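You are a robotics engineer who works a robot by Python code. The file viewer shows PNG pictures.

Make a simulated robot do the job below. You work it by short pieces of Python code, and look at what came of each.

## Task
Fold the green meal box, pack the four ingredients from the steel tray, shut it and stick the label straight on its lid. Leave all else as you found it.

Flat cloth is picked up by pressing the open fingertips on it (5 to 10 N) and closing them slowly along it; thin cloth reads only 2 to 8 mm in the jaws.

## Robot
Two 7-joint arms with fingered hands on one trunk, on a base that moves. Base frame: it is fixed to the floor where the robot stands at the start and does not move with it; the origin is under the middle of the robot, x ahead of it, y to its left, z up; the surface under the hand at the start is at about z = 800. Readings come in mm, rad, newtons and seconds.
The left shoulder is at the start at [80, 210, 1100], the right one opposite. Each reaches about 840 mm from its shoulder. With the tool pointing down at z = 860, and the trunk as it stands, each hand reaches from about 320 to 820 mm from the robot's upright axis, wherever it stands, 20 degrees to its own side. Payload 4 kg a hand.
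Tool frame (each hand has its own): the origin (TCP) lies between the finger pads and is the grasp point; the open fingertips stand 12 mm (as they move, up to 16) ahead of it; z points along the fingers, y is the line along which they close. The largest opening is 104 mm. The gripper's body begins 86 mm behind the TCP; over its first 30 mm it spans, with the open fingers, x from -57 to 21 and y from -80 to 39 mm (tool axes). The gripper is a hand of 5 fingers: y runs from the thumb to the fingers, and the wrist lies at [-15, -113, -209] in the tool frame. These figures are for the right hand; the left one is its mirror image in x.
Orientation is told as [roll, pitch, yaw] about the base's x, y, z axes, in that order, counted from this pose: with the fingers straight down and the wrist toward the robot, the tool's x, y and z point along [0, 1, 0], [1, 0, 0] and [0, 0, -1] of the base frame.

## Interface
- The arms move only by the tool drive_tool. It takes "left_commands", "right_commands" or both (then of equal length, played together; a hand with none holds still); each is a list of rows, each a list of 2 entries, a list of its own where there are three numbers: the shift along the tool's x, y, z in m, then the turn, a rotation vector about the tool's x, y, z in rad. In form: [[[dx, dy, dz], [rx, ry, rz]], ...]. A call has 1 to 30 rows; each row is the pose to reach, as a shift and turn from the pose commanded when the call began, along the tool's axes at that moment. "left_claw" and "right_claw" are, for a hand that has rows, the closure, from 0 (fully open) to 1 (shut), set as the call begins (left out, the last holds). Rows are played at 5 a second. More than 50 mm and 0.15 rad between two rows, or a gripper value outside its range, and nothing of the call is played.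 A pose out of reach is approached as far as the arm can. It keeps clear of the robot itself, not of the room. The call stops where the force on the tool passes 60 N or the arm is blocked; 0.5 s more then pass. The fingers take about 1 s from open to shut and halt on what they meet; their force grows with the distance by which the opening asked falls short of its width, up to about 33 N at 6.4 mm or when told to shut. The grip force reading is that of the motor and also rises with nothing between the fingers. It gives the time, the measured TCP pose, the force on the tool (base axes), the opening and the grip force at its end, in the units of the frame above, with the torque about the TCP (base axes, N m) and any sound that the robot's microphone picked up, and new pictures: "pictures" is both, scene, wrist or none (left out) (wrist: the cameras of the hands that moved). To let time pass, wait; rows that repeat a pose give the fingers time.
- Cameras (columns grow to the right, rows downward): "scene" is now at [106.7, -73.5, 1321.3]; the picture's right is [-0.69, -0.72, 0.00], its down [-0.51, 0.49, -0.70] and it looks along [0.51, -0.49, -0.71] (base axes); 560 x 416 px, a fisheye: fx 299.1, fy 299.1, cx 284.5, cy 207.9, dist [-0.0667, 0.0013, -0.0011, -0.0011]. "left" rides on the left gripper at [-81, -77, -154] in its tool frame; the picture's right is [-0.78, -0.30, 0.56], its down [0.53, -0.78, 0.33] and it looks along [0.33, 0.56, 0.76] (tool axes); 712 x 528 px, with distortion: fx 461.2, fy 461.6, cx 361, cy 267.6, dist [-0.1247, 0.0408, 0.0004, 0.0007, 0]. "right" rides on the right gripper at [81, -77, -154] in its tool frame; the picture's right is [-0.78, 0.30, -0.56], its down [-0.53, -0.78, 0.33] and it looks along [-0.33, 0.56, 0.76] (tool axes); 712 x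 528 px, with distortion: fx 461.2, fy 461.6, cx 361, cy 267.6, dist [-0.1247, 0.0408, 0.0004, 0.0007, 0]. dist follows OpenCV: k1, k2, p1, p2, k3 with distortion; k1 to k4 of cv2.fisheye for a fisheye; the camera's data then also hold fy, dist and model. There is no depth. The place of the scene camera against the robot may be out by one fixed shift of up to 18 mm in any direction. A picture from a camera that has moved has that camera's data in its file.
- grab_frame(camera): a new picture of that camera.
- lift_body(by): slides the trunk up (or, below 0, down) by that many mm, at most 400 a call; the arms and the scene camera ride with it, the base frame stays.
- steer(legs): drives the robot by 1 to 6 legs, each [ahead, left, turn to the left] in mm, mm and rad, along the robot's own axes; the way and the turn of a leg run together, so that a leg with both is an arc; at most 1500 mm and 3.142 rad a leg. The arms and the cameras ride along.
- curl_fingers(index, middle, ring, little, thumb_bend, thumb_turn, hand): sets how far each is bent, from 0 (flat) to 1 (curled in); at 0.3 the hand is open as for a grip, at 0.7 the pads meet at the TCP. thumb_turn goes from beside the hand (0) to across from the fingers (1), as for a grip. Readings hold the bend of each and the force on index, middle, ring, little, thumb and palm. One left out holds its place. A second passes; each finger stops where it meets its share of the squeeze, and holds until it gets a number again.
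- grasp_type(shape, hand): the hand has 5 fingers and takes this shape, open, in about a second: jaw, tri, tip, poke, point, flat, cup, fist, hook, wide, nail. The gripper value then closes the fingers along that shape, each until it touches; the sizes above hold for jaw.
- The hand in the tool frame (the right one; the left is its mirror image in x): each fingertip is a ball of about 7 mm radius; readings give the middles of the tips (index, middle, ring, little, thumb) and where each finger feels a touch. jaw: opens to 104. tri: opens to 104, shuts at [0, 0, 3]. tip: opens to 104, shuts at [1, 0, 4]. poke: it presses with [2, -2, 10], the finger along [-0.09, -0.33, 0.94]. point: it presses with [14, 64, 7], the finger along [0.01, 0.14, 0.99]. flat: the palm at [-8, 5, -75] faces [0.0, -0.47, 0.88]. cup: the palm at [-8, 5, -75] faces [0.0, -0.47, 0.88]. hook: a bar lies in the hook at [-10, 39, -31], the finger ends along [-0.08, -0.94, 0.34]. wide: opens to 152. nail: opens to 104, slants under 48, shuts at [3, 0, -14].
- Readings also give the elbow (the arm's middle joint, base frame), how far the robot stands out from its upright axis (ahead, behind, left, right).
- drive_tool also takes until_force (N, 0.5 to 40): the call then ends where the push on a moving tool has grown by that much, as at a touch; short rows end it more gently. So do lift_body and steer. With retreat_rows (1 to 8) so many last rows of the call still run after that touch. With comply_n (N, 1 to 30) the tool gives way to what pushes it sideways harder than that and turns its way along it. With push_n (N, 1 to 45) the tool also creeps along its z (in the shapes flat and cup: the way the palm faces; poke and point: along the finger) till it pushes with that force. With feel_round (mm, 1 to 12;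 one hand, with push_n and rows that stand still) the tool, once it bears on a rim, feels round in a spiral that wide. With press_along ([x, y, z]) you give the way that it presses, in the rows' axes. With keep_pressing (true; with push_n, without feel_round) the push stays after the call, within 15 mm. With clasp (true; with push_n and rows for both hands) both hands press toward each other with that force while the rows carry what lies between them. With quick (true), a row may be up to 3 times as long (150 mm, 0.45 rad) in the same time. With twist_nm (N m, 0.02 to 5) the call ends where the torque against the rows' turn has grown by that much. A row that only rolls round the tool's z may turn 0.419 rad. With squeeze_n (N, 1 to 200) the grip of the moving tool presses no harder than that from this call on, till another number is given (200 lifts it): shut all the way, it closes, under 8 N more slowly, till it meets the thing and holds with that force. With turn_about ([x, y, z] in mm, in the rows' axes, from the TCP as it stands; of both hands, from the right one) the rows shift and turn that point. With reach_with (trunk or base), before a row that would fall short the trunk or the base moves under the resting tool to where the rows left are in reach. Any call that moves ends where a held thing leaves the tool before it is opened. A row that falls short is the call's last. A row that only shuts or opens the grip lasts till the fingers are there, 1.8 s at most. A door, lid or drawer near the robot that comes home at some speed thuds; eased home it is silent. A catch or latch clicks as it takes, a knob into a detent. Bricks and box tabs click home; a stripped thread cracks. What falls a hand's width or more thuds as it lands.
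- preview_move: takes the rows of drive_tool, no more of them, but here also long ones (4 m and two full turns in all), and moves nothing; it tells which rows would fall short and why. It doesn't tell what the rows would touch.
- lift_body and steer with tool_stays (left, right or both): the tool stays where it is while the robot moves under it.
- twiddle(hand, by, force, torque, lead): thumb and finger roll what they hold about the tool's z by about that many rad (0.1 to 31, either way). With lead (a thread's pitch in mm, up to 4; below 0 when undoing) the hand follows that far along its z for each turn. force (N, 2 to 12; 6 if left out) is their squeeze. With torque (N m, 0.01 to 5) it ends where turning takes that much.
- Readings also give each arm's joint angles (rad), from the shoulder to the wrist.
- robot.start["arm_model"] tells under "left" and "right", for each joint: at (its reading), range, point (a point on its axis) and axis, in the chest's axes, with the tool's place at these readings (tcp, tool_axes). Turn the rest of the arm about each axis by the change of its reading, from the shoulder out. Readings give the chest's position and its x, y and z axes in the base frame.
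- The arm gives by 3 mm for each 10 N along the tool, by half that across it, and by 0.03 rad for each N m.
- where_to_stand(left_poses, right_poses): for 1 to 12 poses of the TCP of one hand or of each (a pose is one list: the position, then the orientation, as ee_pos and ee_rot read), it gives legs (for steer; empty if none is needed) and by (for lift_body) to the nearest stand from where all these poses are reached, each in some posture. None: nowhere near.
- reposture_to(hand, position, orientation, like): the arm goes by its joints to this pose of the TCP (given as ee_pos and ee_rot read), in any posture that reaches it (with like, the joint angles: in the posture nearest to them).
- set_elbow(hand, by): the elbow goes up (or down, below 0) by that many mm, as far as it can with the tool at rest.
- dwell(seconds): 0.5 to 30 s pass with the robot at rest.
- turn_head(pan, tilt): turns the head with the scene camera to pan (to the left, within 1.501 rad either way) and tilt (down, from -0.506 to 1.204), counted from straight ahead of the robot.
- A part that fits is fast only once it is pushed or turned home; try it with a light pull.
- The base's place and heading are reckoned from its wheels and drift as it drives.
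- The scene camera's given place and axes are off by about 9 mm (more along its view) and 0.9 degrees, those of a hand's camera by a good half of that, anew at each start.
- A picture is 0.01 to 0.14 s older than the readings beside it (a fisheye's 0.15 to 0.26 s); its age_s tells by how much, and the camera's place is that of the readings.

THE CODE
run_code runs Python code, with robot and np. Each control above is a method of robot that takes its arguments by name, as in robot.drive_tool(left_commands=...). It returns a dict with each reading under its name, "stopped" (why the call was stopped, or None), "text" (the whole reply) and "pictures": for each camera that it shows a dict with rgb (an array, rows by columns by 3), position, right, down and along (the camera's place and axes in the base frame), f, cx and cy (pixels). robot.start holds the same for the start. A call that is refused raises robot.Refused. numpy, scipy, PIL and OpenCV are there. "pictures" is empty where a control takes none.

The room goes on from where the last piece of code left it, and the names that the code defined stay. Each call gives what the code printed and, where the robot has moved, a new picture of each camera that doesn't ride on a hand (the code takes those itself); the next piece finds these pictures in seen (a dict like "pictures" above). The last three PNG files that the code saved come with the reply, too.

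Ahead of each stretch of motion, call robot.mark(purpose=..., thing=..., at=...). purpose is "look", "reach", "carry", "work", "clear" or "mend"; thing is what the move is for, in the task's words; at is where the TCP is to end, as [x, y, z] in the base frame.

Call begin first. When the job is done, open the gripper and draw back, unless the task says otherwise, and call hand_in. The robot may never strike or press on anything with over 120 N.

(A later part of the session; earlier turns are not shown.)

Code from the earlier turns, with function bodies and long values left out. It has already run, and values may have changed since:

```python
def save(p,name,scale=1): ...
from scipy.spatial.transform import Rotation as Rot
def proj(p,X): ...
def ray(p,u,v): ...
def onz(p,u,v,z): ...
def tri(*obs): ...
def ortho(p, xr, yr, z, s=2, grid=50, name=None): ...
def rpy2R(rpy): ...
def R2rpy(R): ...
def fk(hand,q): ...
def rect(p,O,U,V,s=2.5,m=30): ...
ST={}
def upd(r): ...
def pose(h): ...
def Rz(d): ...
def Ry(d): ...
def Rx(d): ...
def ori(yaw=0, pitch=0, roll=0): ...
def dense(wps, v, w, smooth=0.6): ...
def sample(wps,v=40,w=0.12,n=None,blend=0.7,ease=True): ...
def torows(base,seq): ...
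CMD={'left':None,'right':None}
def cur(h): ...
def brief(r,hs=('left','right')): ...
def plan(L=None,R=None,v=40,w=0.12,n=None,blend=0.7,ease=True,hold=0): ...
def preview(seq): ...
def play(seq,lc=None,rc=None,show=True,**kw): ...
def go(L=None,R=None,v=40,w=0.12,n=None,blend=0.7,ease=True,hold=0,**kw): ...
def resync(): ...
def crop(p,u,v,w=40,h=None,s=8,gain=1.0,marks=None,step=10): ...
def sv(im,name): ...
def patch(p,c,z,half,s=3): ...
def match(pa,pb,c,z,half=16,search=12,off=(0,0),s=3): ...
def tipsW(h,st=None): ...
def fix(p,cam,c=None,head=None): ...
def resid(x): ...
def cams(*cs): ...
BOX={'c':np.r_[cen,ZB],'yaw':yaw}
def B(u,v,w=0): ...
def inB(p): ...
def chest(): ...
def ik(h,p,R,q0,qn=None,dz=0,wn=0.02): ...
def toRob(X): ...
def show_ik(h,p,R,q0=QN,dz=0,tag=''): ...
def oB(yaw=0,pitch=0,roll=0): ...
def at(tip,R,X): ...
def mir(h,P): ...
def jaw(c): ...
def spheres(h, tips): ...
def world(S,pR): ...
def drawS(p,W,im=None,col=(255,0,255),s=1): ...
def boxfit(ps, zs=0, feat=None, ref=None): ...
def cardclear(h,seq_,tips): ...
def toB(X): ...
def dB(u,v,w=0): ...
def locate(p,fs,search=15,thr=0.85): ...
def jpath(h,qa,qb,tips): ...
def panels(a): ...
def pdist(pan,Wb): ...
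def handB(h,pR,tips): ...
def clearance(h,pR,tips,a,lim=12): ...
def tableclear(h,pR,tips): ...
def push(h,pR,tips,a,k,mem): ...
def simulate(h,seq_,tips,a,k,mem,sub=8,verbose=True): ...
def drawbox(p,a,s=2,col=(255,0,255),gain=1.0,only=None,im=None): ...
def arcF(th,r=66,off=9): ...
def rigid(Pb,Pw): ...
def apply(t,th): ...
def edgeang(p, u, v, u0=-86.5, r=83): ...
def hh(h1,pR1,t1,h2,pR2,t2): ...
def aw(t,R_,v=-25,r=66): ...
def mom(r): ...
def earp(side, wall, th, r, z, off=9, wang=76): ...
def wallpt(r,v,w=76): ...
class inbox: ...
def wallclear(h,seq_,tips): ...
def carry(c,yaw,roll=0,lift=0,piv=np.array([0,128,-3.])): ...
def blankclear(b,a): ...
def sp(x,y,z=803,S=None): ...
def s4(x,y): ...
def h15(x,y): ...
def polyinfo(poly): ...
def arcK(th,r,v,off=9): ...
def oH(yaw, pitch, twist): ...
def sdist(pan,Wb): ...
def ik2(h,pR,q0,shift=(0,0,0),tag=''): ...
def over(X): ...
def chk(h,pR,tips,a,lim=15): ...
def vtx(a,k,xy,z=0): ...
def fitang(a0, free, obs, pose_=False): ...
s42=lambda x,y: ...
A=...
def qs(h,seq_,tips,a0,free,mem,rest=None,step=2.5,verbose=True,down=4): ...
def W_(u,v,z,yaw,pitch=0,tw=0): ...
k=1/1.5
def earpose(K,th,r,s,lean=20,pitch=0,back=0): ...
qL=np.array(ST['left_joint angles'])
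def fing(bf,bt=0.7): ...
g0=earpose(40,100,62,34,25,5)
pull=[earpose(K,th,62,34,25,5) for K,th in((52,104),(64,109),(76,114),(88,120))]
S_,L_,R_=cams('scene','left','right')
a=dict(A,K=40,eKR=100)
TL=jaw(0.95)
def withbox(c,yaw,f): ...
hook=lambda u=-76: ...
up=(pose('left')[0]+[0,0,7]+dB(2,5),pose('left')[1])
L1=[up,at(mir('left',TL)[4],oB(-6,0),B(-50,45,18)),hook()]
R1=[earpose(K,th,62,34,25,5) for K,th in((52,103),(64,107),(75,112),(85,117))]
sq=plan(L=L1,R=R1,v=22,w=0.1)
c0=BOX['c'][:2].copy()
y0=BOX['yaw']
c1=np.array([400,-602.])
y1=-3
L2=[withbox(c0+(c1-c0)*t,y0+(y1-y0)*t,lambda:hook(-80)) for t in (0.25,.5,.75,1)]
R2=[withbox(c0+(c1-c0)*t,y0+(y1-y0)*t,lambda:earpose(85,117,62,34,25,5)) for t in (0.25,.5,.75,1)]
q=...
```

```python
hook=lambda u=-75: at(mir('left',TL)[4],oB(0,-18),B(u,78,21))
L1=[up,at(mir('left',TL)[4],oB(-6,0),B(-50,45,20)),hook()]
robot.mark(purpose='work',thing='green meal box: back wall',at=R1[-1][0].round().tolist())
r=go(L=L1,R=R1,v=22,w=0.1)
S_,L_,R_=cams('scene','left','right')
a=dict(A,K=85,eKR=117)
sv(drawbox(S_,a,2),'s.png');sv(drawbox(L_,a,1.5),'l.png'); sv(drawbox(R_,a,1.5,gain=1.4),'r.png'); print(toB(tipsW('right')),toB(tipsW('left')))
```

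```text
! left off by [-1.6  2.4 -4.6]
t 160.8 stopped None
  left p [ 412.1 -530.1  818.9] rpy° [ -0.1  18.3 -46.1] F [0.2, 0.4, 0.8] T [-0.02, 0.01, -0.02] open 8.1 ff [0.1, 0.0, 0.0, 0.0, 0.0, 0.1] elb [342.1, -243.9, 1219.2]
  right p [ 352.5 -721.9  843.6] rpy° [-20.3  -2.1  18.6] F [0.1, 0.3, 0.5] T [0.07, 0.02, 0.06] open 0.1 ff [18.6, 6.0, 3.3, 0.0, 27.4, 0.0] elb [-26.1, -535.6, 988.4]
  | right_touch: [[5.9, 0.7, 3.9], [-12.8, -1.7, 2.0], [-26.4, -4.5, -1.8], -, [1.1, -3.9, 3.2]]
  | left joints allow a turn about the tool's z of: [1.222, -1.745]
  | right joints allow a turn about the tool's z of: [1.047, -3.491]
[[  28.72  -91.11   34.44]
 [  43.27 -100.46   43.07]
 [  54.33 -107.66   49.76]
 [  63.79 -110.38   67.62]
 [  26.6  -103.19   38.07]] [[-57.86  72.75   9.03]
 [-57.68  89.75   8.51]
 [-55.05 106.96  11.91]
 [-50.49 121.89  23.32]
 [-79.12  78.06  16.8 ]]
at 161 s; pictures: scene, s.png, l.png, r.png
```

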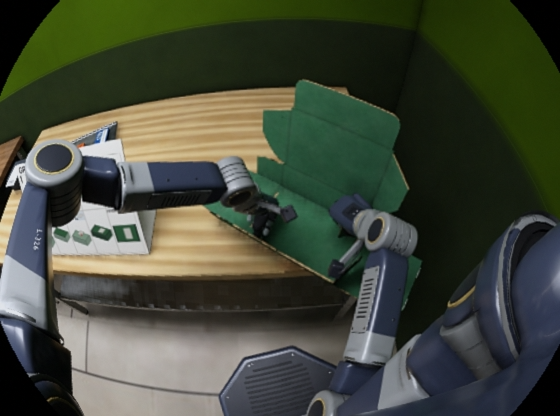

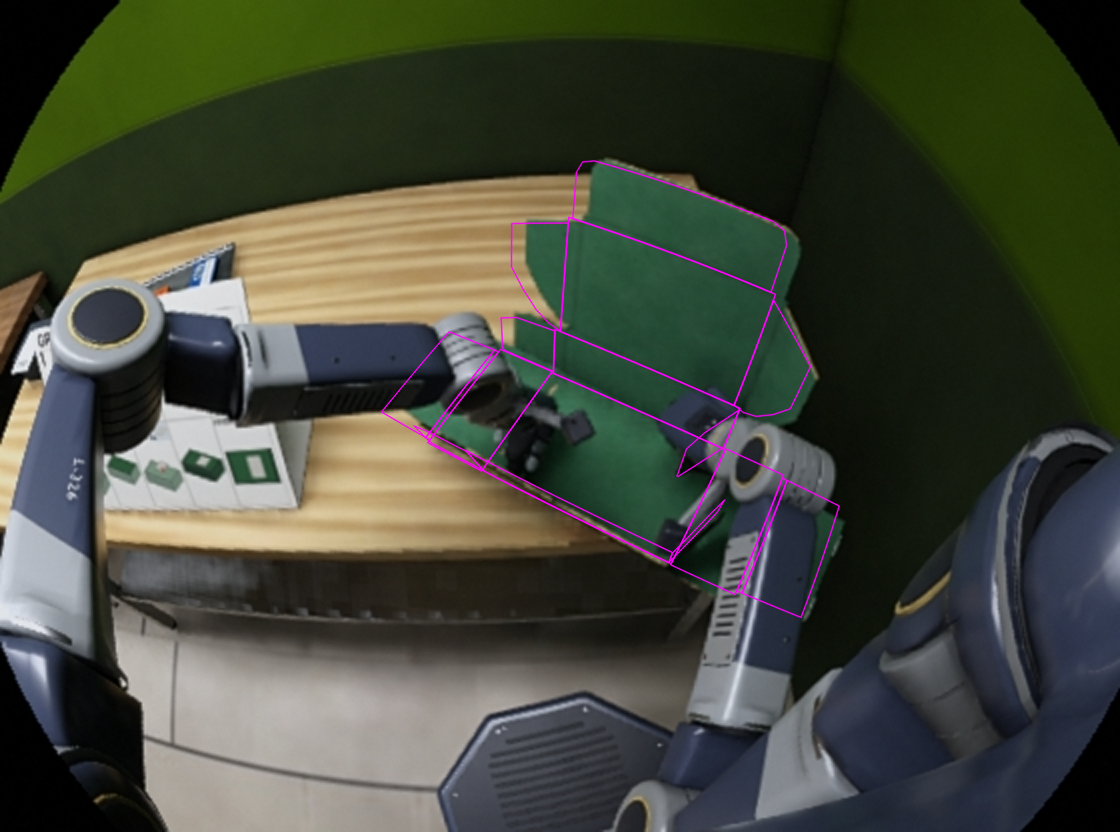

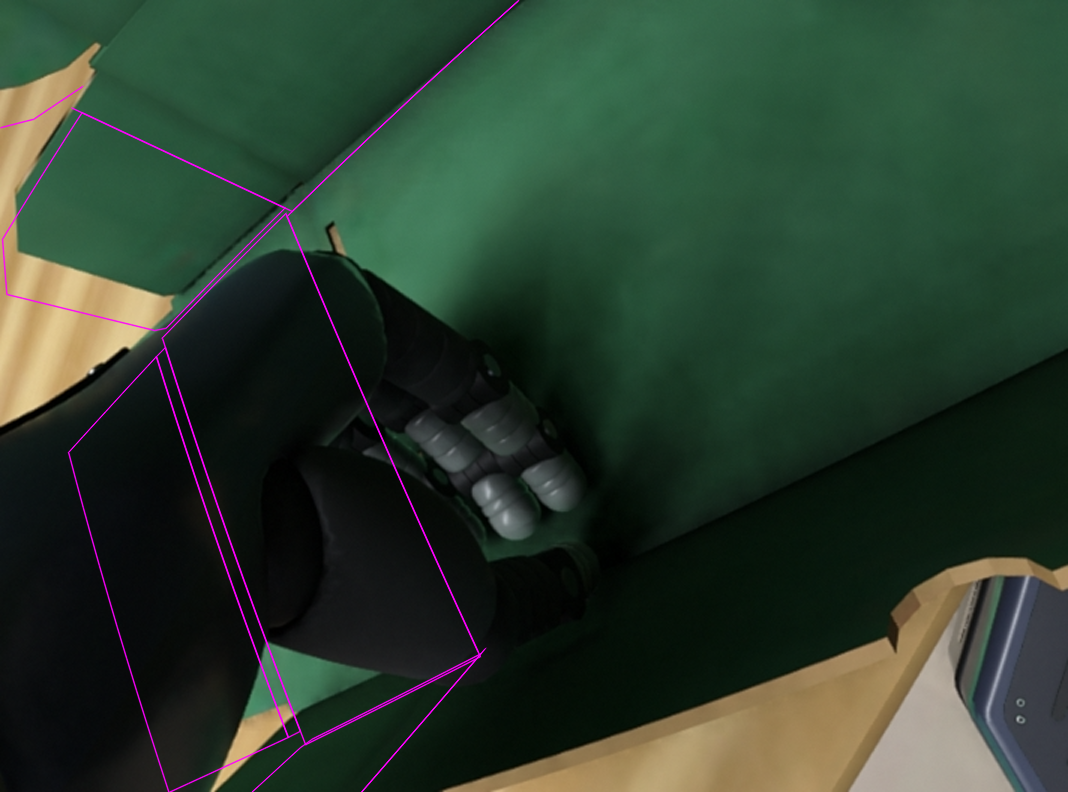

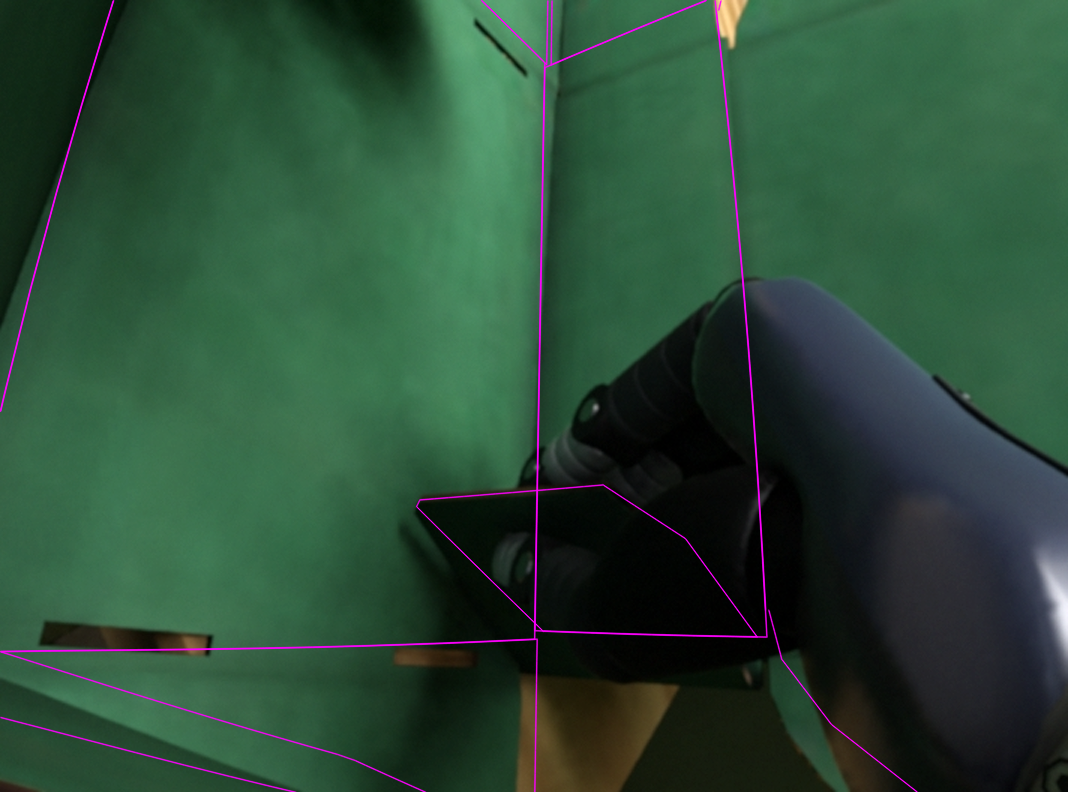

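```python
a=fitang(dict(A,K=85,eKR=105),['K','eKR'],[(R_,'base',(46,-121.5),436*k,658*k),(R_,'base',(-46,-121.5),127*k,638*k),(R_,'base',(46,121.5),501*k,47*k),(L_,'eKL',(3.5,79),183*k,293*k),(L_,'eKL',(64.5,82),19*k,251*k),(L_,'eKL',(76.5,57),17*k,192*k),(L_,'oL',(88,84),174*k,297*k),(R_,'eKR',(7,-82),411*k,505*k)],pose_=True)
print(BOX);A.update(a)
sv(drawbox(S_,a,2),'s.png');sv(drawbox(L_,a,1.5),'l.png'); sv(drawbox(R_,a,1.5,gain=2),'r.png'); print(toB(tipsW('right')),toB(tipsW('left')))
```

```text
{'K': 85.6, 'eKR': 122.9} [-6.91 -4.36 -3.42] res [-0.4 -1.1  0.5  2.8 -4.  -0.9 -3.9 -2.8  0.2 -2.   0.2  0.1 -0.8  0.9 -0.8 -0.4]
{'c': array([ 394.52, -637.04,  803.  ]), 'yaw': np.float64(-49.7862556070513)}
[[ 35.23 -81.15  34.44]
 [ 50.32 -89.62  43.07]
 [ 61.79 -96.14  49.76]
 [ 71.39 -98.29  67.62]
 [ 33.84 -93.33  38.07]] [[-60.97  77.25   9.03]
 [-61.8   94.23   8.51]
 [-60.2  111.57  11.91]
 [-56.54 126.75  23.32]
 [-82.5   81.28  16.8 ]]
at 161 s; pictures: s.png, l.png, r.png
```

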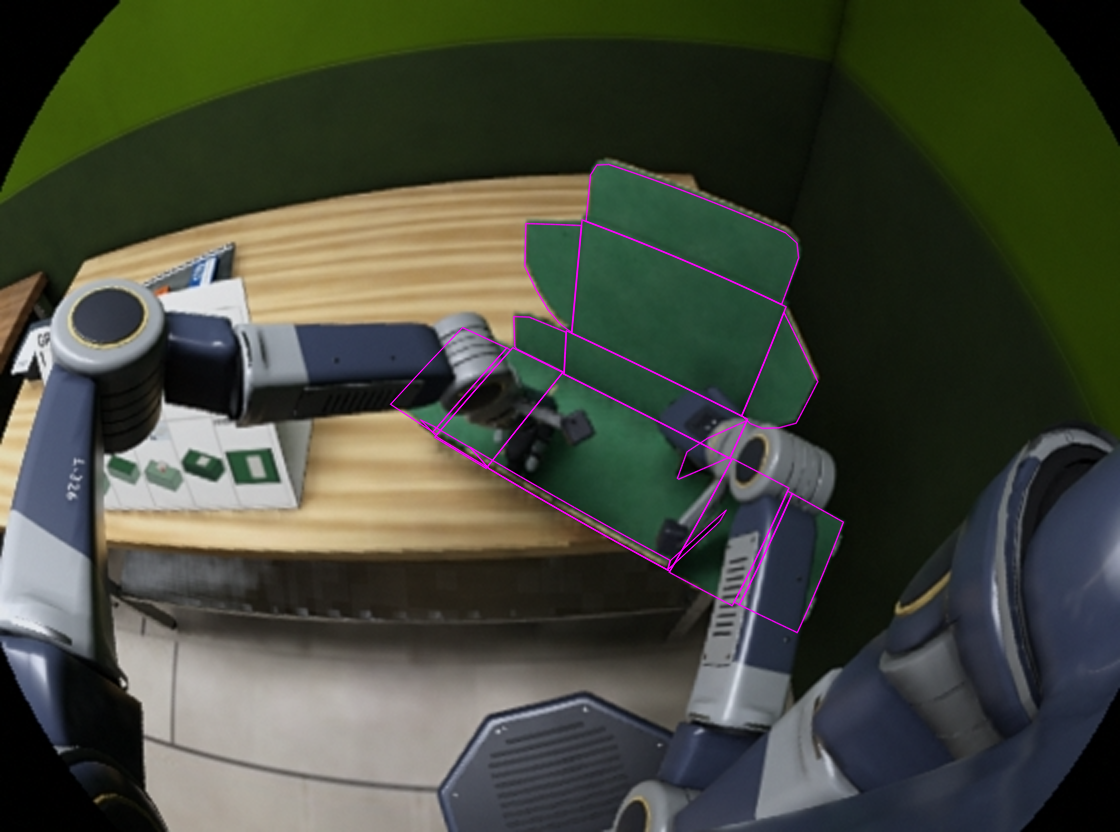

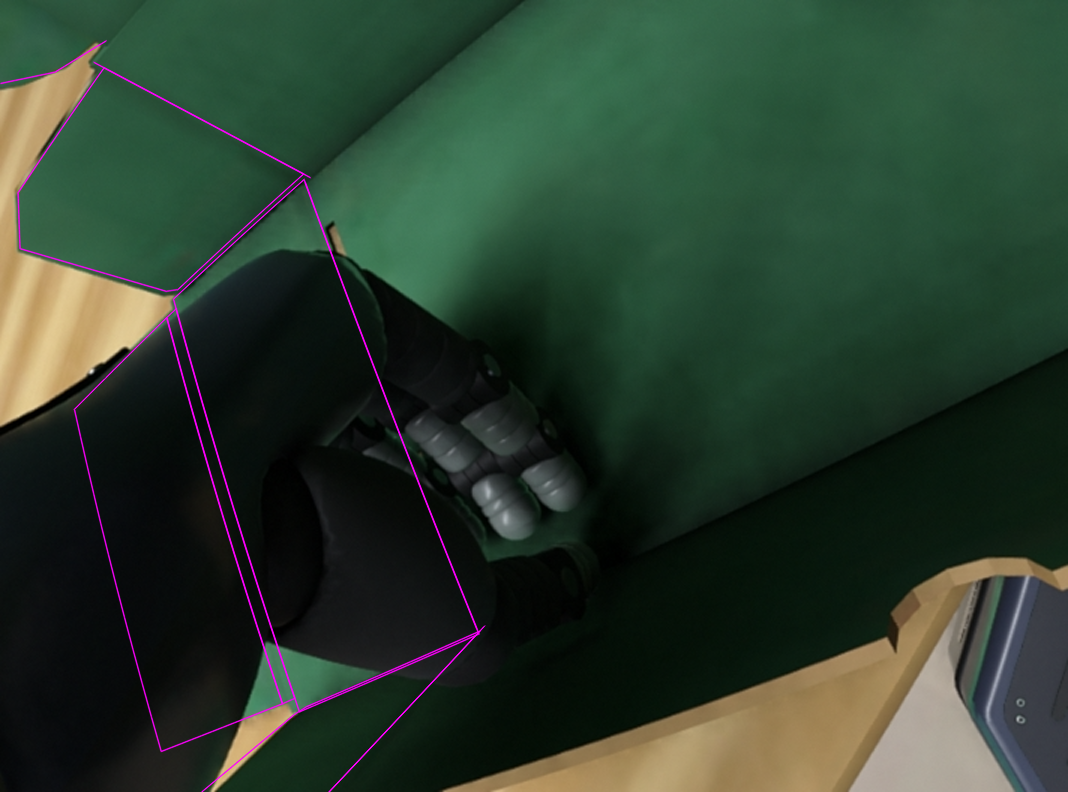

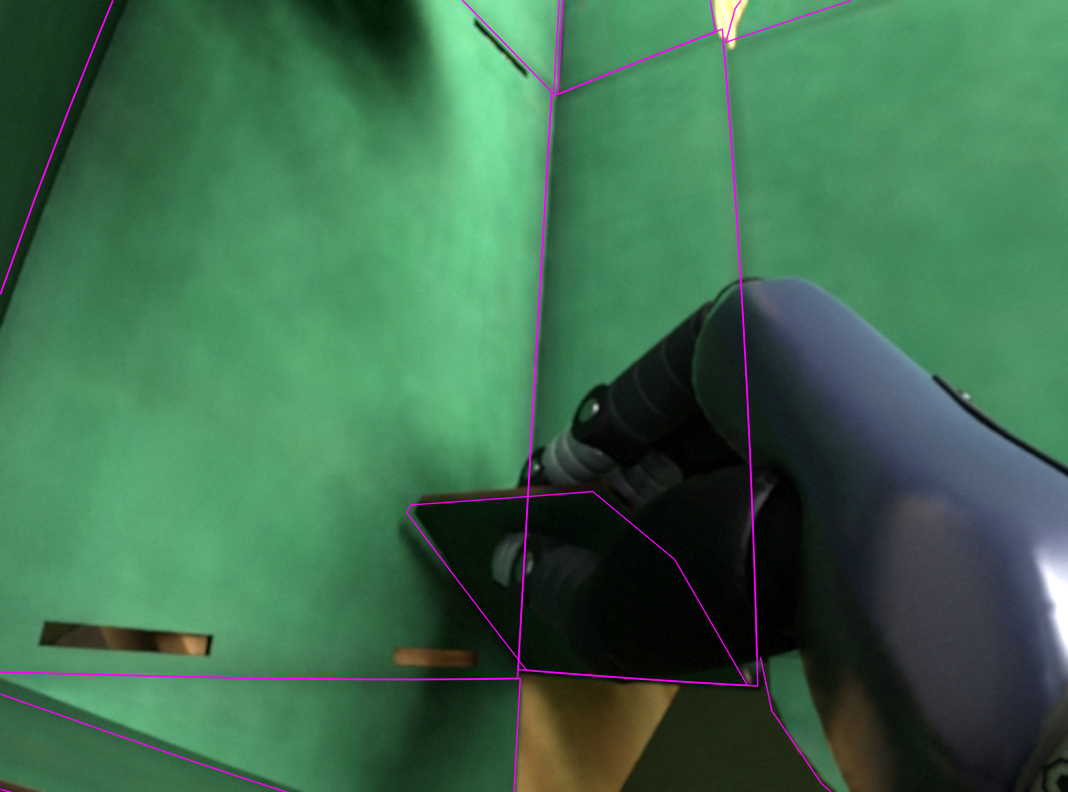

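```python
resync()
def relB(pR): return (toB(pR[0]),Rz(-BOX['yaw'])@pR[1])
def absB(rel,dp=(0,0,0)): return (B(*(rel[0]+np.array(dp))),Rz(BOX['yaw'])@rel[1])
rl=relB(pose('left'));rr=relB(pose('right'))
c0=BOX['c'][:2].copy();y0=BOX['yaw'];c1=np.array([400,-602.]);y1=-3
ts=(0.2,.4,.6,.8,1)
L2=[withbox(c0+(c1-c0)*t,y0+(y1-y0)*t,lambda:absB(rl,(-2,0,4))) for t in ts]
R2=[withbox(c0+(c1-c0)*t,y0+(y1-y0)*t,lambda:absB(rr)) for t in ts]
sq=plan(L=L2,R=R2,v=16,w=0.07);print(len(sq['left']))
preview(sq)
robot.mark(purpose='carry',thing='green meal box',at=R2[-1][0].round().tolist())
r=play(sq)
BOX['c']=np.array([c1[0],c1[1],803.]);BOX['yaw']=y1
S_,L_,R_=cams('scene','left','right')
sv(drawbox(S_,A,2),'s.png');sv(drawbox(L_,A,1.5),'l.png'); sv(drawbox(R_,A,1.5,gain=2),'r.png'); print(toB(tipsW('right')),toB(tipsW('left')))
```

```text
13
every row is in reach
left fingertips at the last pose, as now bent (base frame): [[341.0, -522.0, 815.0], [341.0, -505.0, 815.0], [343.0, -488.0, 818.0], [347.0, -473.0, 830.0], [320.0, -516.0, 823.0]]
right fingertips at the last pose, as now bent (base frame): [[432.0, -686.0, 840.0], [447.0, -695.0, 847.0], [457.0, -701.0, 855.0], [466.0, -704.0, 872.0], [429.0, -698.0, 842.0]]
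t 163.9 stopped None
  left p [ 331.1 -516.9  822.1] rpy° [-0.1 17.7  0.7] F [0.4, 0.4, 0.5] T [0.0, 0.03, -0.01] open 8.3 ff [0.0, 0.0, 0.0, 0.1, 0.5, 0.0] elb [339.6, -255.2, 1220.0]
  right p [ 433.6 -691.2  845.3] rpy° [-20.4  -2.1  65.5] F [0.6, -0.3, 0.6] T [0.0, 0.05, -0.02] open 0.1 ff [20.3, 6.4, 2.1, 0.0, 29.3, 0.1] elb [44.5, -715.3, 963.6]
  | left_touch: [-, -, -, -, [-3.2, -14.4, 12.3]]
  | right_touch: [[6.9, 0.9, 3.1], [-10.3, -1.2, 2.3], [-26.6, -4.2, -2.5], -, [0.8, -2.7, 3.0]]
  | left joints allow a turn about the tool's z of: [0.873, -1.92]
  | right joints allow a turn about the tool's z of: [1.92, -3.491]
[[ 34.7  -81.36  35.62]
 [ 49.44 -88.45  43.36]
 [ 61.41 -95.69  52.67]
 [ 71.93 -98.67  69.36]
 [ 34.4  -93.78  39.77]] [[-63.83  76.17  12.33]
 [-64.69  93.15  11.8 ]
 [-63.15 110.5   15.21]
 [-59.64 125.69  26.66]
 [-84.25  80.75  19.47]]
at 164 s; pictures: scene, s.png, l.png, r.png
```

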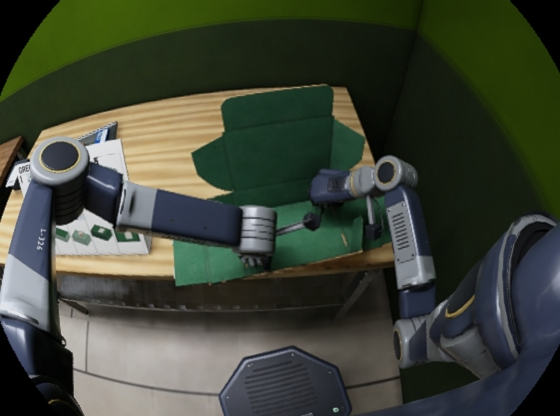

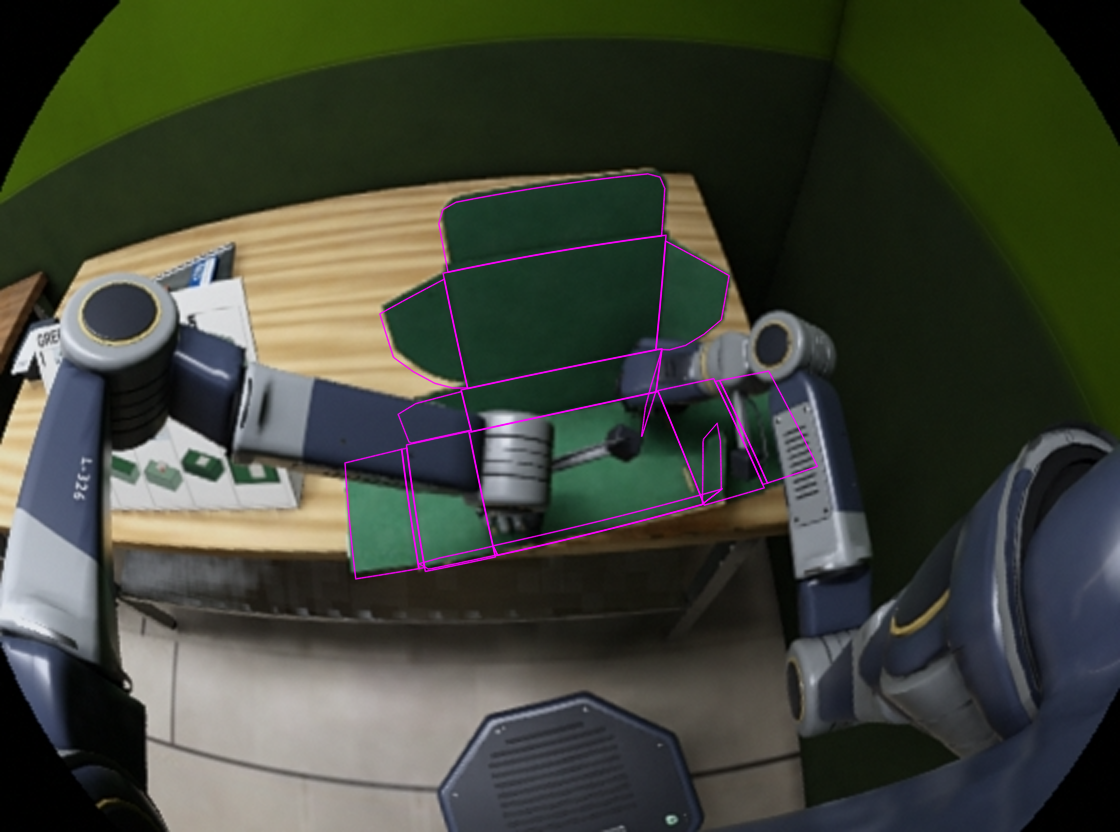

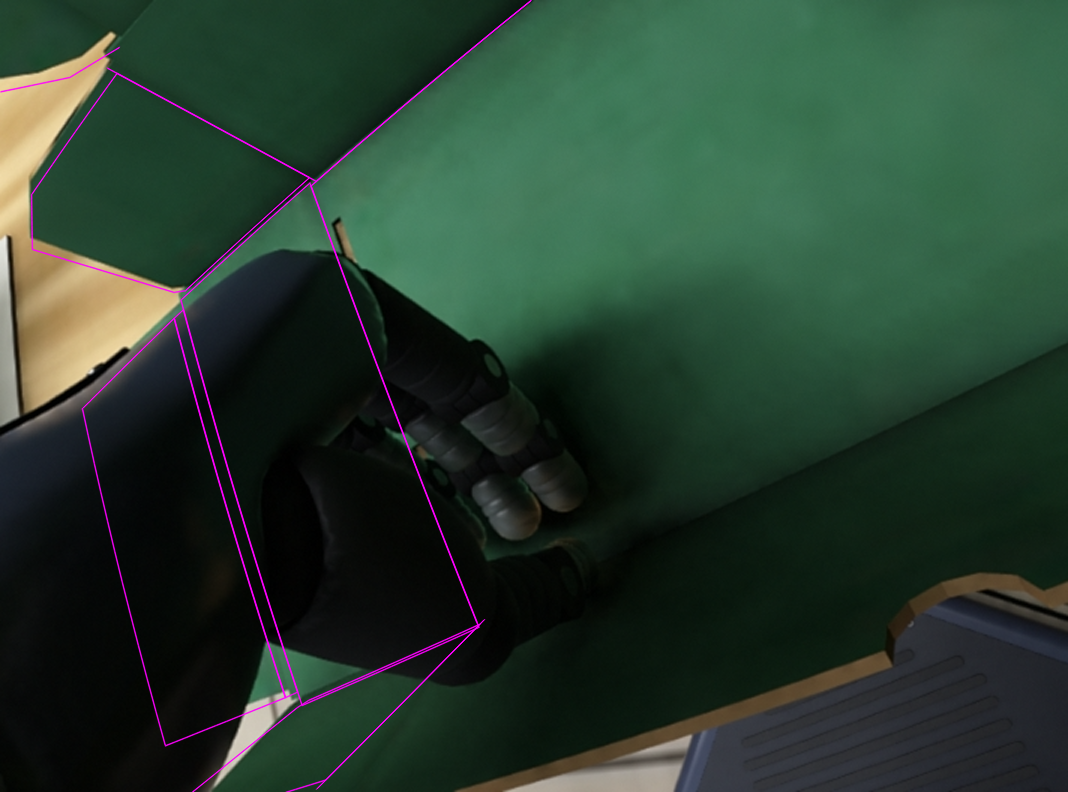

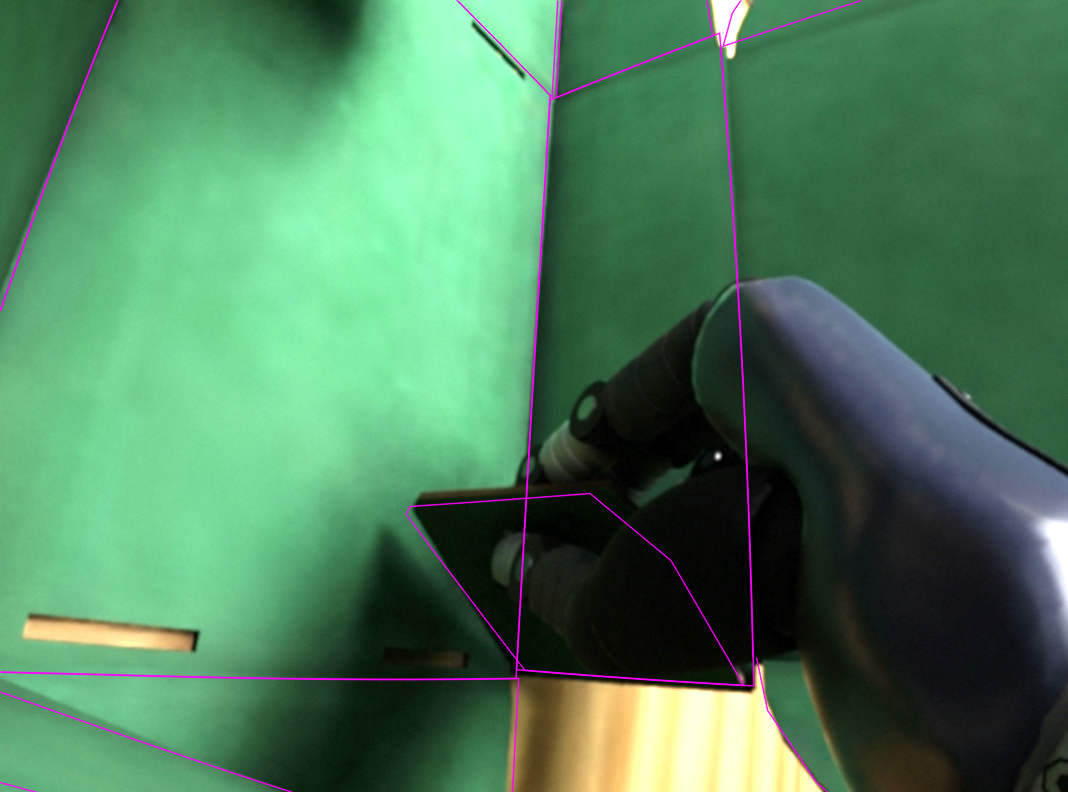

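```python
def rotK(pR,deg,rot=1.0):
    o=B(86.5,0,-1.5);ax=dB(0,-1,0);Q=Rot.from_rotvec(np.radians(deg)*ax).as_matrix();Q2=Rot.from_rotvec(np.radians(deg*rot)*ax).as_matrix()
    return (o+Q@(pR[0]-o),Q2@pR[1])
p0=cur('right');p1=rotK(p0,7.5,0.7);print(p1[0]-p0[0])
robot.mark(purpose='work',thing='green meal box: back wall',at=p1[0].round().tolist())
sq=plan(R=[p1],n=3,hold=3)
r=play(sq,push_n=22,press_along=(p0[1].T@[0,0,-1.]).tolist(),keep_pressing=True)
S_,L_,R_=cams('scene','left','right')
A.update(K=91)
sv(drawbox(L_,A,1.5),'l.png'); sv(drawbox(R_,A,1.5,gain=1.5),'r.png'); print(toB(tipsW('right')),toB(tipsW('left')))
```

```text
[-5.07  0.27 -6.73]
t 165.2 stopped None
  right p [ 430.  -690.7  834.8] rpy° [-26.2  -4.5  65.7] F [-1.1, 0.1, 21.2] T [-0.07, 0.02, 0.05] open 0.1 ff [21.6, 9.1, 3.3, 0.0, 33.7, 0.0] elb [24.5, -683.7, 957.2]
  | left_mean force: [1.14, -0.61, 0.47]
  | left_touch: [-, -, -, -, [-3.4, -13.7, 12.1]]
  | right_mean force: [-0.3, 0.42, 19.48]
  | right_touch: [[5.7, 0.8, 4.0], [-12.2, -2.5, 1.9], [-25.7, -3.9, -0.8], -, [0.4, -3.6, 1.6]]
  | right joints allow a turn about the tool's z of: [2.094, -3.316]
[[ 34.13 -80.71  25.76]
 [ 46.63 -90.33  35.9 ]
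 [ 56.5  -95.47  44.62]
 [ 65.13 -98.52  62.34]
 [ 31.74 -92.84  29.9 ]] [[-63.67  76.76  13.44]
 [-64.5   93.74  12.89]
 [-62.94 111.09  16.29]
 [-59.4  126.28  27.72]
 [-84.45  80.66  20.59]]
at 165 s; pictures: scene, l.png, r.png
```

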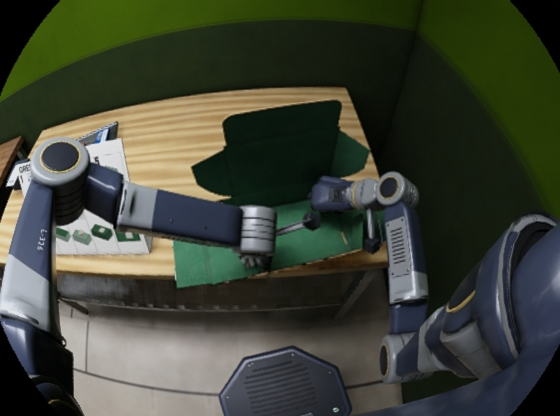

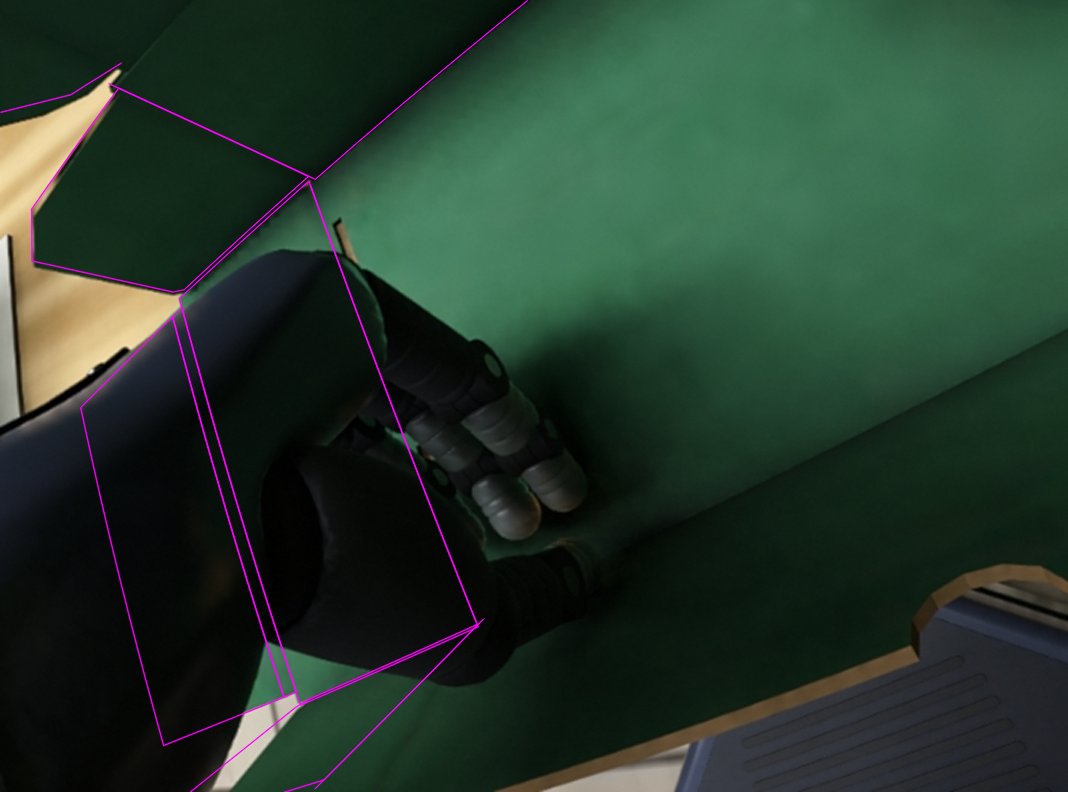

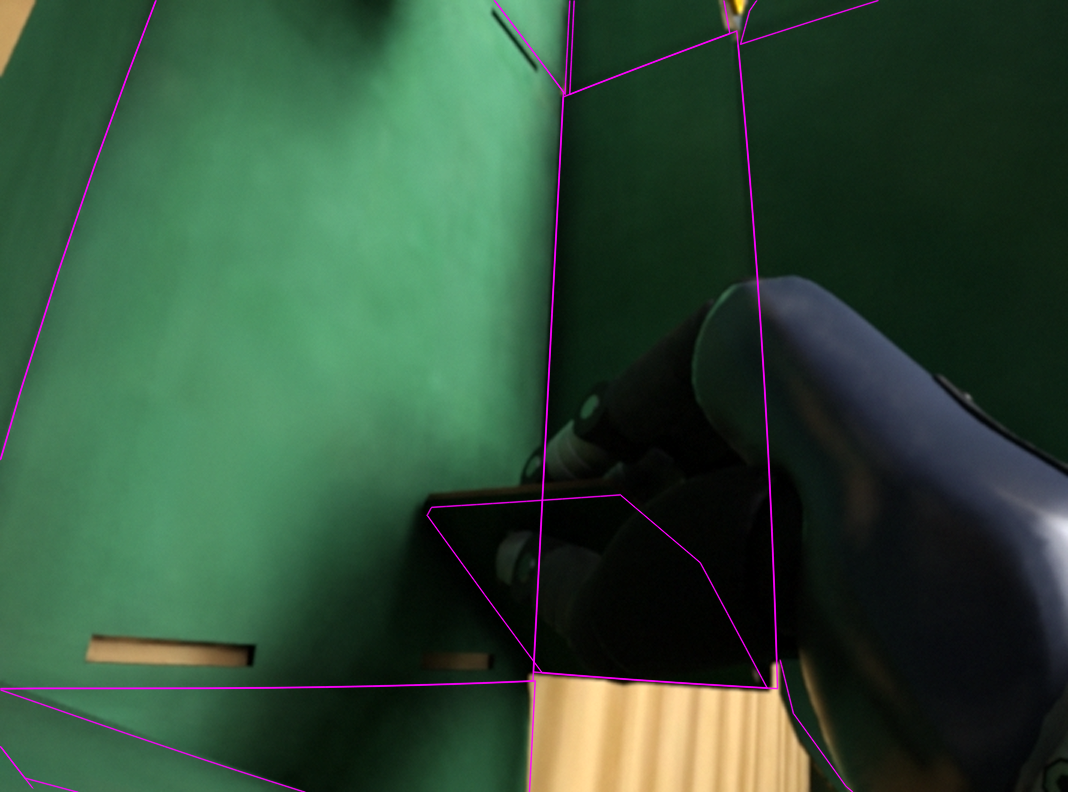

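```python
A.update(K=92,lid=0,F=75,eKR=124)
TA=fing(0.2,0.7);IL=mir('left',TA)[0];print(TA)
def WL(P,h,p,roll=0,tip=None): return at(IL if tip is None else tip,oB(h,p,roll),B(*P))
ek=lambda th,r=64,z=46,off=9: earp(1,1,th,r,z,off,wang=88)
print(ek(0),ek(90),ek(170))
pre=WL((104,228,52),-35,0)
wk=[WL((103,192,46),-40,-5),WL(ek(30),-45,-3),WL(ek(60),-50,0),WL(ek(90),-50,3),WL(ek(120,66),-40,8),WL(ek(148,68),-20,12),WL(ek(170,70,off=8),-2,15)]
sq=sample([pre]+wk,v=20,w=0.1)
a=qs('left',[pre]+sq,TA,A,['eKL','dL'],['eKL','dL'])
print([hh('left',s,TA,'right',pose('right'),jaw(1))[0] for s in sq])
q=np.array(ST['left_joint angles'])
for s in [pre]+wk: q=ik2('left',s,q)
```

```text
[[  7.36  71.38  -3.98]
 [-10.95  73.95  -1.69]
 [-29.07  71.67  -4.81]
 [-45.9   64.67 -23.45]
 [  0.    -8.     3.  ]]
[ 97.16 189.    46.  ] [ 24.12 134.    46.  ] [68.17 63.54 46.  ]
1 {'eKL': 0, 'dL': 0} {} tab 41.3 wall 729 card 27.6
2 {'eKL': 0, 'dL': 0} {} tab 41.1 wall 715 card 38.7
3 {'eKL': 10, 'dL': 0} {'eKL': (-0.1, 'I0.7')} tab 40.0 wall 711 card 47.6
4 {'eKL': 29, 'dL': 0} {'eKL': (-0.2, 'I0.7')} tab 38.8 wall 712 card 53.4
5 {'eKL': 49, 'dL': 0} {'eKL': (-0.2, 'I1.0')} tab 36.2 wall 698 card 64.1
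6 {'eKL': 69, 'dL': 0} {'eKL': (-0.3, 'I1.0')} tab 33.6 wall 680 card 78.8
7 {'eKL': 86, 'dL': 0} {'eKL': (-0.3, 'I1.0')} tab 31.2 wall 662 card 95.5
8 {'eKL': 101, 'dL': 0} {'eKL': (-0.3, 'I1.0')} tab 28.4 wall 646 card 101.1
9 {'eKL': 115, 'dL': 0} {'eKL': (-0.3, 'I1.0')} tab 25.5 wall 632 card 119.1
10 {'eKL': 126, 'dL': 0} {'eKL': (-0.3, 'I1.0')} tab 23.3 wall 609 card 129.9
11 {'eKL': 134, 'dL': 0} {'eKL': (-0.3, 'I1.0')} tab 21.8 wall 585 card 143.6
12 {'eKL': 142, 'dL': 0} {'eKL': (-0.3, 'I1.0')} tab 20.4 wall 561 card 156.9
13 {'eKL': 149, 'dL': 0} {'eKL': (-0.3, 'I1.0')} tab 18.9 wall 537 card 170.4
14 {'eKL': 157, 'dL': 0} {'eKL': (-0.4, 'M1.0')} tab 17.7 wall 515 card 191.6
15 {'eKL': 165, 'dL': 0} {'eKL': (-0.4, 'M1.0')} tab 16.5 wall 495 card 215.8
16 {'eKL': 171, 'dL': 0} {'eKL': (-0.4, 'M1.0')} tab 15.3 wall 474 card 230.1
17 {'eKL': 174, 'dL': 0} {'eKL': (-0.4, 'M1.0')} tab 14.7 wall 464 card 232.4
[259.3, 239.7, 227.9, 219.3, 205.2, 188.8, 171.7, 155.9, 141.3, 130.2, 122.4, 115.4, 109.2, 104.6, 86.6, 64.0, 53.3]
 left err 0.0 0.0 q [ 0.54  1.63 -2.44  1.57  0.5  -0.21  1.42] elb [ 327.  375. 1290.] wr [ 421.  206. 1060.]
 left err 0.1 0.1 q [ 0.33  1.72 -2.56  1.49  1.06 -0.12  1.02] elb [ 353.  314. 1316.] wr [ 445.  169. 1069.]
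 left err 0.0 0.0 q [ 0.49  1.63 -2.42  1.61  0.84 -0.21  0.99] elb [ 335.  362. 1289.] wr [ 412.  178. 1064.]
 left err 0.0 0.0 q [ 0.57  1.54 -2.35  1.66  0.69 -0.24  0.95] elb [ 323.  383. 1261.] wr [ 391.  175. 1054.]
 left err 0.0 0.0 q [ 0.61  1.4  -2.25  1.7   0.54 -0.35  0.96] elb [ 314.  393. 1217.] wr [ 370.  153. 1044.]
 left err 0.0 0.0 q [ 0.64  1.11 -2.12  1.73  0.22 -0.64  1.12] elb [ 287.  387. 1131.] wr [ 332.  109. 1026.]
 left err 0.0 0.0 q [ 0.44  0.83 -1.95  1.66 -0.08 -1.07  1.41] elb [ 276.  323. 1060.] wr [ 293.   27. 1011.]
 left err 0.0 0.0 q [ 0.07  0.76 -1.71  1.44 -0.15 -1.37  1.65] elb [ 286.  243. 1042.] wr [286. -55. 999.]
at 165 s; pictures: none, as the robot has not moved
```

```python
CMD['left']=None
pre=WL((100,226,54),-28,-3)
wk=[WL((103,192,46),-35,-5),WL(ek(30),-42,-3),WL(ek(60),-48,0),WL(ek(90),-48,3),WL(ek(120,66),-40,8),WL(ek(148,68),-22,12),WL(ek(166,70,off=8.5),-5,15)]
print(cardclear('left',[pre],TA),cardclear('left',[pre],TL),cardclear('left',wk,TA),toB(pre[0]))
app=[(B(-50,85,36),oB(-2,-12)),(B(-5,170,50),oB(-15,-5)),pre]
sq=plan(L=app,v=32,w=0.1)
for s in sq['left']: print(chk('left',s,TL,A,12))
for b in (0.6,0.5,0.4,0.3,0.2): print(b,chk('left',pre,fing(b),A,14))
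preview(plan(L=app+wk,v=32,w=0.12))
ef=lambda th,r=62,z=32,off=9,w=76: earp(1,-1,th,r,z,off,wang=w)
wf=[WL((40,70,75),-8,8),WL((0,120,112),-15,0),WL((-105,190,112),-25,-5),WL((-122,190,70),-30,-5),WL((-112,190,34),-35,-5),WL(ef(30,w=88),-50,-5),WL(ef(60,w=85),-65,-5),WL(ef(90,w=78),-80,-5),WL(ef(120,w=70),-90,-5),WL(ef(150,w=64),-97,-5)]
sq=sample([wk[-1]]+wf,v=25,w=0.11)
a=qs('left',[wk[-1]]+sq,TA,dict(A,eKL=166),['eKL','F','eFL'],['eKL','F','eFL'],rest={'eKL':85,'F':75},down=8)
q=np.array(ST['left_joint angles'])
for s in wk[-1:]+wf: q=ik2('left',s,q)
```

```text
(np.float64(29.7), 0, 'palm') (np.float64(29.7), 0, 'palm') (np.float64(49.9), 0, 'palm') [ 40.33 266.06  53.77]
((15.7, 'M1.0'), 480, {'F': (1.1, 'T0.6')})
((25.6, 'M1.0'), 491, {})
((31.6, 'M1.0'), 518, {})
((36.4, 'M1.0'), 551, {})
((40.7, 'M1.0'), 585, {})
((42.8, 'M1.0'), 620, {})
((44.0, 'M1.0'), 656, {})
((45.2, 'M1.0'), 693, {})
((45.8, 'M1.0'), 711, {})
0.6 ((41.4, 'I1.0'), 711, {})
0.5 ((39.6, 'I1.0'), 711, {})
0.4 ((40.5, 'M1.0'), 711, {})
0.3 ((43.2, 'M1.0'), 711, {})
0.2 ((47.2, 'T1.0'), 711, {})
every row is in reach
left fingertips at the last pose, as now bent (base frame): [[411.0, -537.0, 824.0], [413.0, -520.0, 824.0], [416.0, -503.0, 828.0], [416.0, -488.0, 840.0], [390.0, -529.0, 820.0]]
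1 {'eKL': 163, 'F': 74, 'eFL': 0} {'eKL': (-0.2, 'I1.0')} tab 24.8 wall 479 card 228.8
2 {'eKL': 152, 'F': 74, 'eFL': 0} {'eKL': (-0.2, 'I1.0')} tab 44.7 wall 488 card 222.8
3 {'eKL': 129, 'F': 74, 'eFL': 0} {'eKL': (-0.2, 'M1.0')} tab 61.4 wall 502 card 208.2
4 {'eKL': 84, 'F': 74, 'eFL': 0} {} tab 75.6 wall 520 card 197.1
5 {'eKL': 84, 'F': 74, 'eFL': 0} {} tab 89.7 wall 538 card 180.9
6 {'eKL': 84, 'F': 74, 'eFL': 0} {} tab 100.6 wall 555 card 165.9
7 {'eKL': 84, 'F': 74, 'eFL': 0} {} tab 106.2 wall 570 card 156.5
8 {'eKL': 84, 'F': 74, 'eFL': 0} {} tab 106.1 wall 584 card 147.3
9 {'eKL': 84, 'F': 74, 'eFL': 0} {} tab 106.1 wall 598 card 143.6
10 {'eKL': 84, 'F': 74, 'eFL': 0} {} tab 107.2 wall 613 card 138.5
11 {'eKL': 84, 'F': 74, 'eFL': 0} {} tab 106.9 wall 625 card 134.6
12 {'eKL': 84, 'F': 74, 'eFL': 0} {} tab 94.0 wall 632 card 134.5
13 {'eKL': 84, 'F': 86, 'eFL': -17} {'eFL': (-1.1, 'M1.0')} tab 76.1 wall 640 card 133.2
14 {'eKL': 84, 'F': 89, 'eFL': -15} {'eFL': (-0.9, 'M1.0')} tab 54.5 wall 650 card 128.5
15 {'eKL': 84, 'F': 86, 'eFL': -3} {'eFL': (-2.3, 'M0.6')} tab 36.7 wall 664 card 122.2
16 {'eKL': 84, 'F': 88, 'eFL': 12} {'eFL': (-4.5, 'M0.6')} tab 27.6 wall 682 card 111.3
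17 {'eKL': 84, 'F': 95, 'eFL': 22} {'eFL': (-5.9, 'M0.6')} tab 26.1 wall 688 card 105.0
18 {'eKL': 84, 'F': 96, 'eFL': 34} {'eFL': (-6.4, 'I1.0')} tab 26.0 wall 683 card 99.0
19 {'eKL': 84, 'F': 95, 'eFL': 47} {'eFL': (-7.1, 'I1.0')} tab 26.0 wall 676 card 93.0
20 {'eKL': 84, 'F': 74, 'eFL': 19} {} tab 26.0 wall 667 card 89.4
21 {'eKL': 84, 'F': 74, 'eFL': 0} {} tab 26.0 wall 655 card 92.3
22 {'eKL': 92, 'F': 74, 'eFL': 0} {'eKL': (-0.0, 'R1.0')} tab 26.0 wall 640 card 85.3
23 {'eKL': 107, 'F': 74, 'eFL': 0} {'eKL': (-0.0, 'L1.0')} tab 26.0 wall 620 card 83.9
24 {'eKL': 117, 'F': 74, 'eFL': 0} {'eKL': (-0.1, 'L0.9')} tab 26.0 wall 596 card 81.1
25 {'eKL': 84, 'F': 74, 'eFL': 0} {} tab 26.0 wall 583 card 90.3
 left err 0.0 0.0 q [-0.21  1.35 -2.34  1.49  0.39 -1.25  2.3 ] elb [ 369.  163. 1203.] wr [283. -41. 999.]
 left err 0.0 0.0 q [-0.11  1.49 -2.29  1.69  0.52 -1.2   2.19] elb [ 377.  193. 1245.] wr [ 283.  -21. 1055.]
 left err 0.0 0.0 q [ 0.12  1.71 -2.28  1.99  0.62 -1.04  2.06] elb [ 368.  261. 1312.] wr [ 279.   47. 1120.]
 left err 0.0 0.0 q [ 0.37  1.76 -2.45  2.36  0.33 -1.02  2.08] elb [ 345.  328. 1326.] wr [ 208.  140. 1136.]
 left err 0.0 0.0 q [ 0.47  1.54 -2.56  2.29  0.11 -1.03  1.96] elb [ 341.  355. 1265.] wr [ 200.  153. 1094.]
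 left err 0.0 0.0 q [ 0.63  1.41 -2.56  2.16  0.04 -0.88  1.72] elb [ 314.  394. 1225.] wr [ 219.  163. 1058.]
 left err 0.0 0.0 q [ 0.54  1.62 -2.56  1.96  0.09 -0.42  1.63] elb [ 329.  373. 1286.] wr [ 301.  182. 1055.]
 left err 0.0 0.0 q [ 0.44  1.68 -2.56  1.76  0.31 -0.09  1.29] elb [ 341.  347. 1304.] wr [ 365.  179. 1055.]
 left err 0.0 0.0 q [ 0.31  1.68 -2.56  1.56 -0.14  0.19  1.64] elb [ 356.  311. 1305.] wr [ 418.  156. 1055.]
 left err 0.0 0.0 q [ 0.21  1.66 -2.53  1.45 -0.18  0.33  1.6 ] elb [ 366.  282. 1299.] wr [ 439.  121. 1055.]
 left err 0.0 0.0 q [ 0.13  1.65 -2.52  1.43 -0.2   0.37  1.58] elb [ 371.  259. 1296.] wr [ 436.   92. 1055.]
at 165 s; pictures: scene
```

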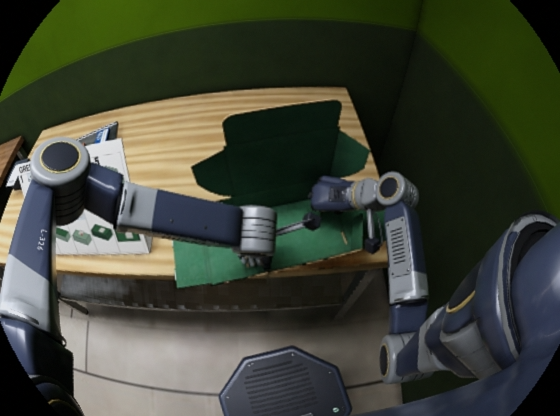

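```python
pre=WL((100,223,54),-27,-3)
app=[(B(-50,85,36),oB(-2,-12)),(B(-5,170,50),oB(-15,-5)),pre]
robot.mark(purpose='reach',thing='green meal box: left rear ear',at=pre[0].round().tolist())
r=go(L=app,v=34,w=0.1)
r=upd(robot.curl_fingers(index=0.2,middle=0.2,ring=0.2,little=0.2,thumb_bend=0.7,hand='left'));brief(r,('left','right'))
print(ST['left_fingertips'],ST['left_bend'])
S_,L_,R_=cams('scene','left','right')
sv(drawbox(S_,A,2),'s.png');sv(drawbox(L_,A,1.5),'l.png'); print(toB(tipsW('left')))
```

```text
t 168.3 stopped None
  left p [ 455.  -343.1  855.2] rpy° [ -0.1   3.2 -30.2] F [0.5, -0.6, 0.1] T [-0.01, -0.02, -0.02] open 9.0 ff [0.1, 0.0, 0.0, 0.1, 0.0, 0.0] elb [291.0, -69.0, 1270.0]
  | right_touch: [[6.4, 1.1, 4.2], [-12.0, -1.7, 2.6], [-26.4, -3.8, -0.2], -, [-0.5, -3.6, 1.9]]
  | left joints allow a turn about the tool's z of: [0.175, -2.793]
t 169.6 stopped None
  left p [ 455.2 -343.   855.2] rpy° [  0.1   3.2 -29.9] F [-0.5, 0.1, -0.1] T [-0.02, -0.01, 0.0] open 61.4 ff [0.1, 0.0, 0.0, 0.0, 0.0, 0.0] elb [291.0, -69.0, 1270.0]
  right p [ 430.  -690.7  834.6] rpy° [-26.1  -4.2  65.7] F [-2.4, -1.0, 21.0] T [-0.04, 0.06, 0.07] open 0.1 ff [21.2, 8.7, 3.3, 0.0, 34.4, 0.0] elb [27.5, -683.7, 952.7]
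  | left_mean force: [0.18, -0.27, -0.01]
  | right_mean force: [-0.94, -1.07, 21.16]
  | right_touch: [[6.6, 1.5, 3.5], [-12.0, -1.8, 1.8], [-26.6, -4.3, -1.3], -, [0.0, -3.0, 1.6]]
[[-6.9, 68.1, -2.3], [11.3, 73.4, 2.8], [29.3, 71.7, -3.9], [45.9, 63.0, -23.2], [-0.6, -7.8, 3.0]] [0.25, 0.22, 0.21, 0.21, 0.71, 1.0]
[[ 99.19 224.55  50.75]
 [111.9  238.51  45.38]
 [118.86 255.16  52.18]
 [119.57 273.4   71.95]
 [ 34.21 264.6   49.63]]
at 170 s; pictures: scene, s.png, l.png
```

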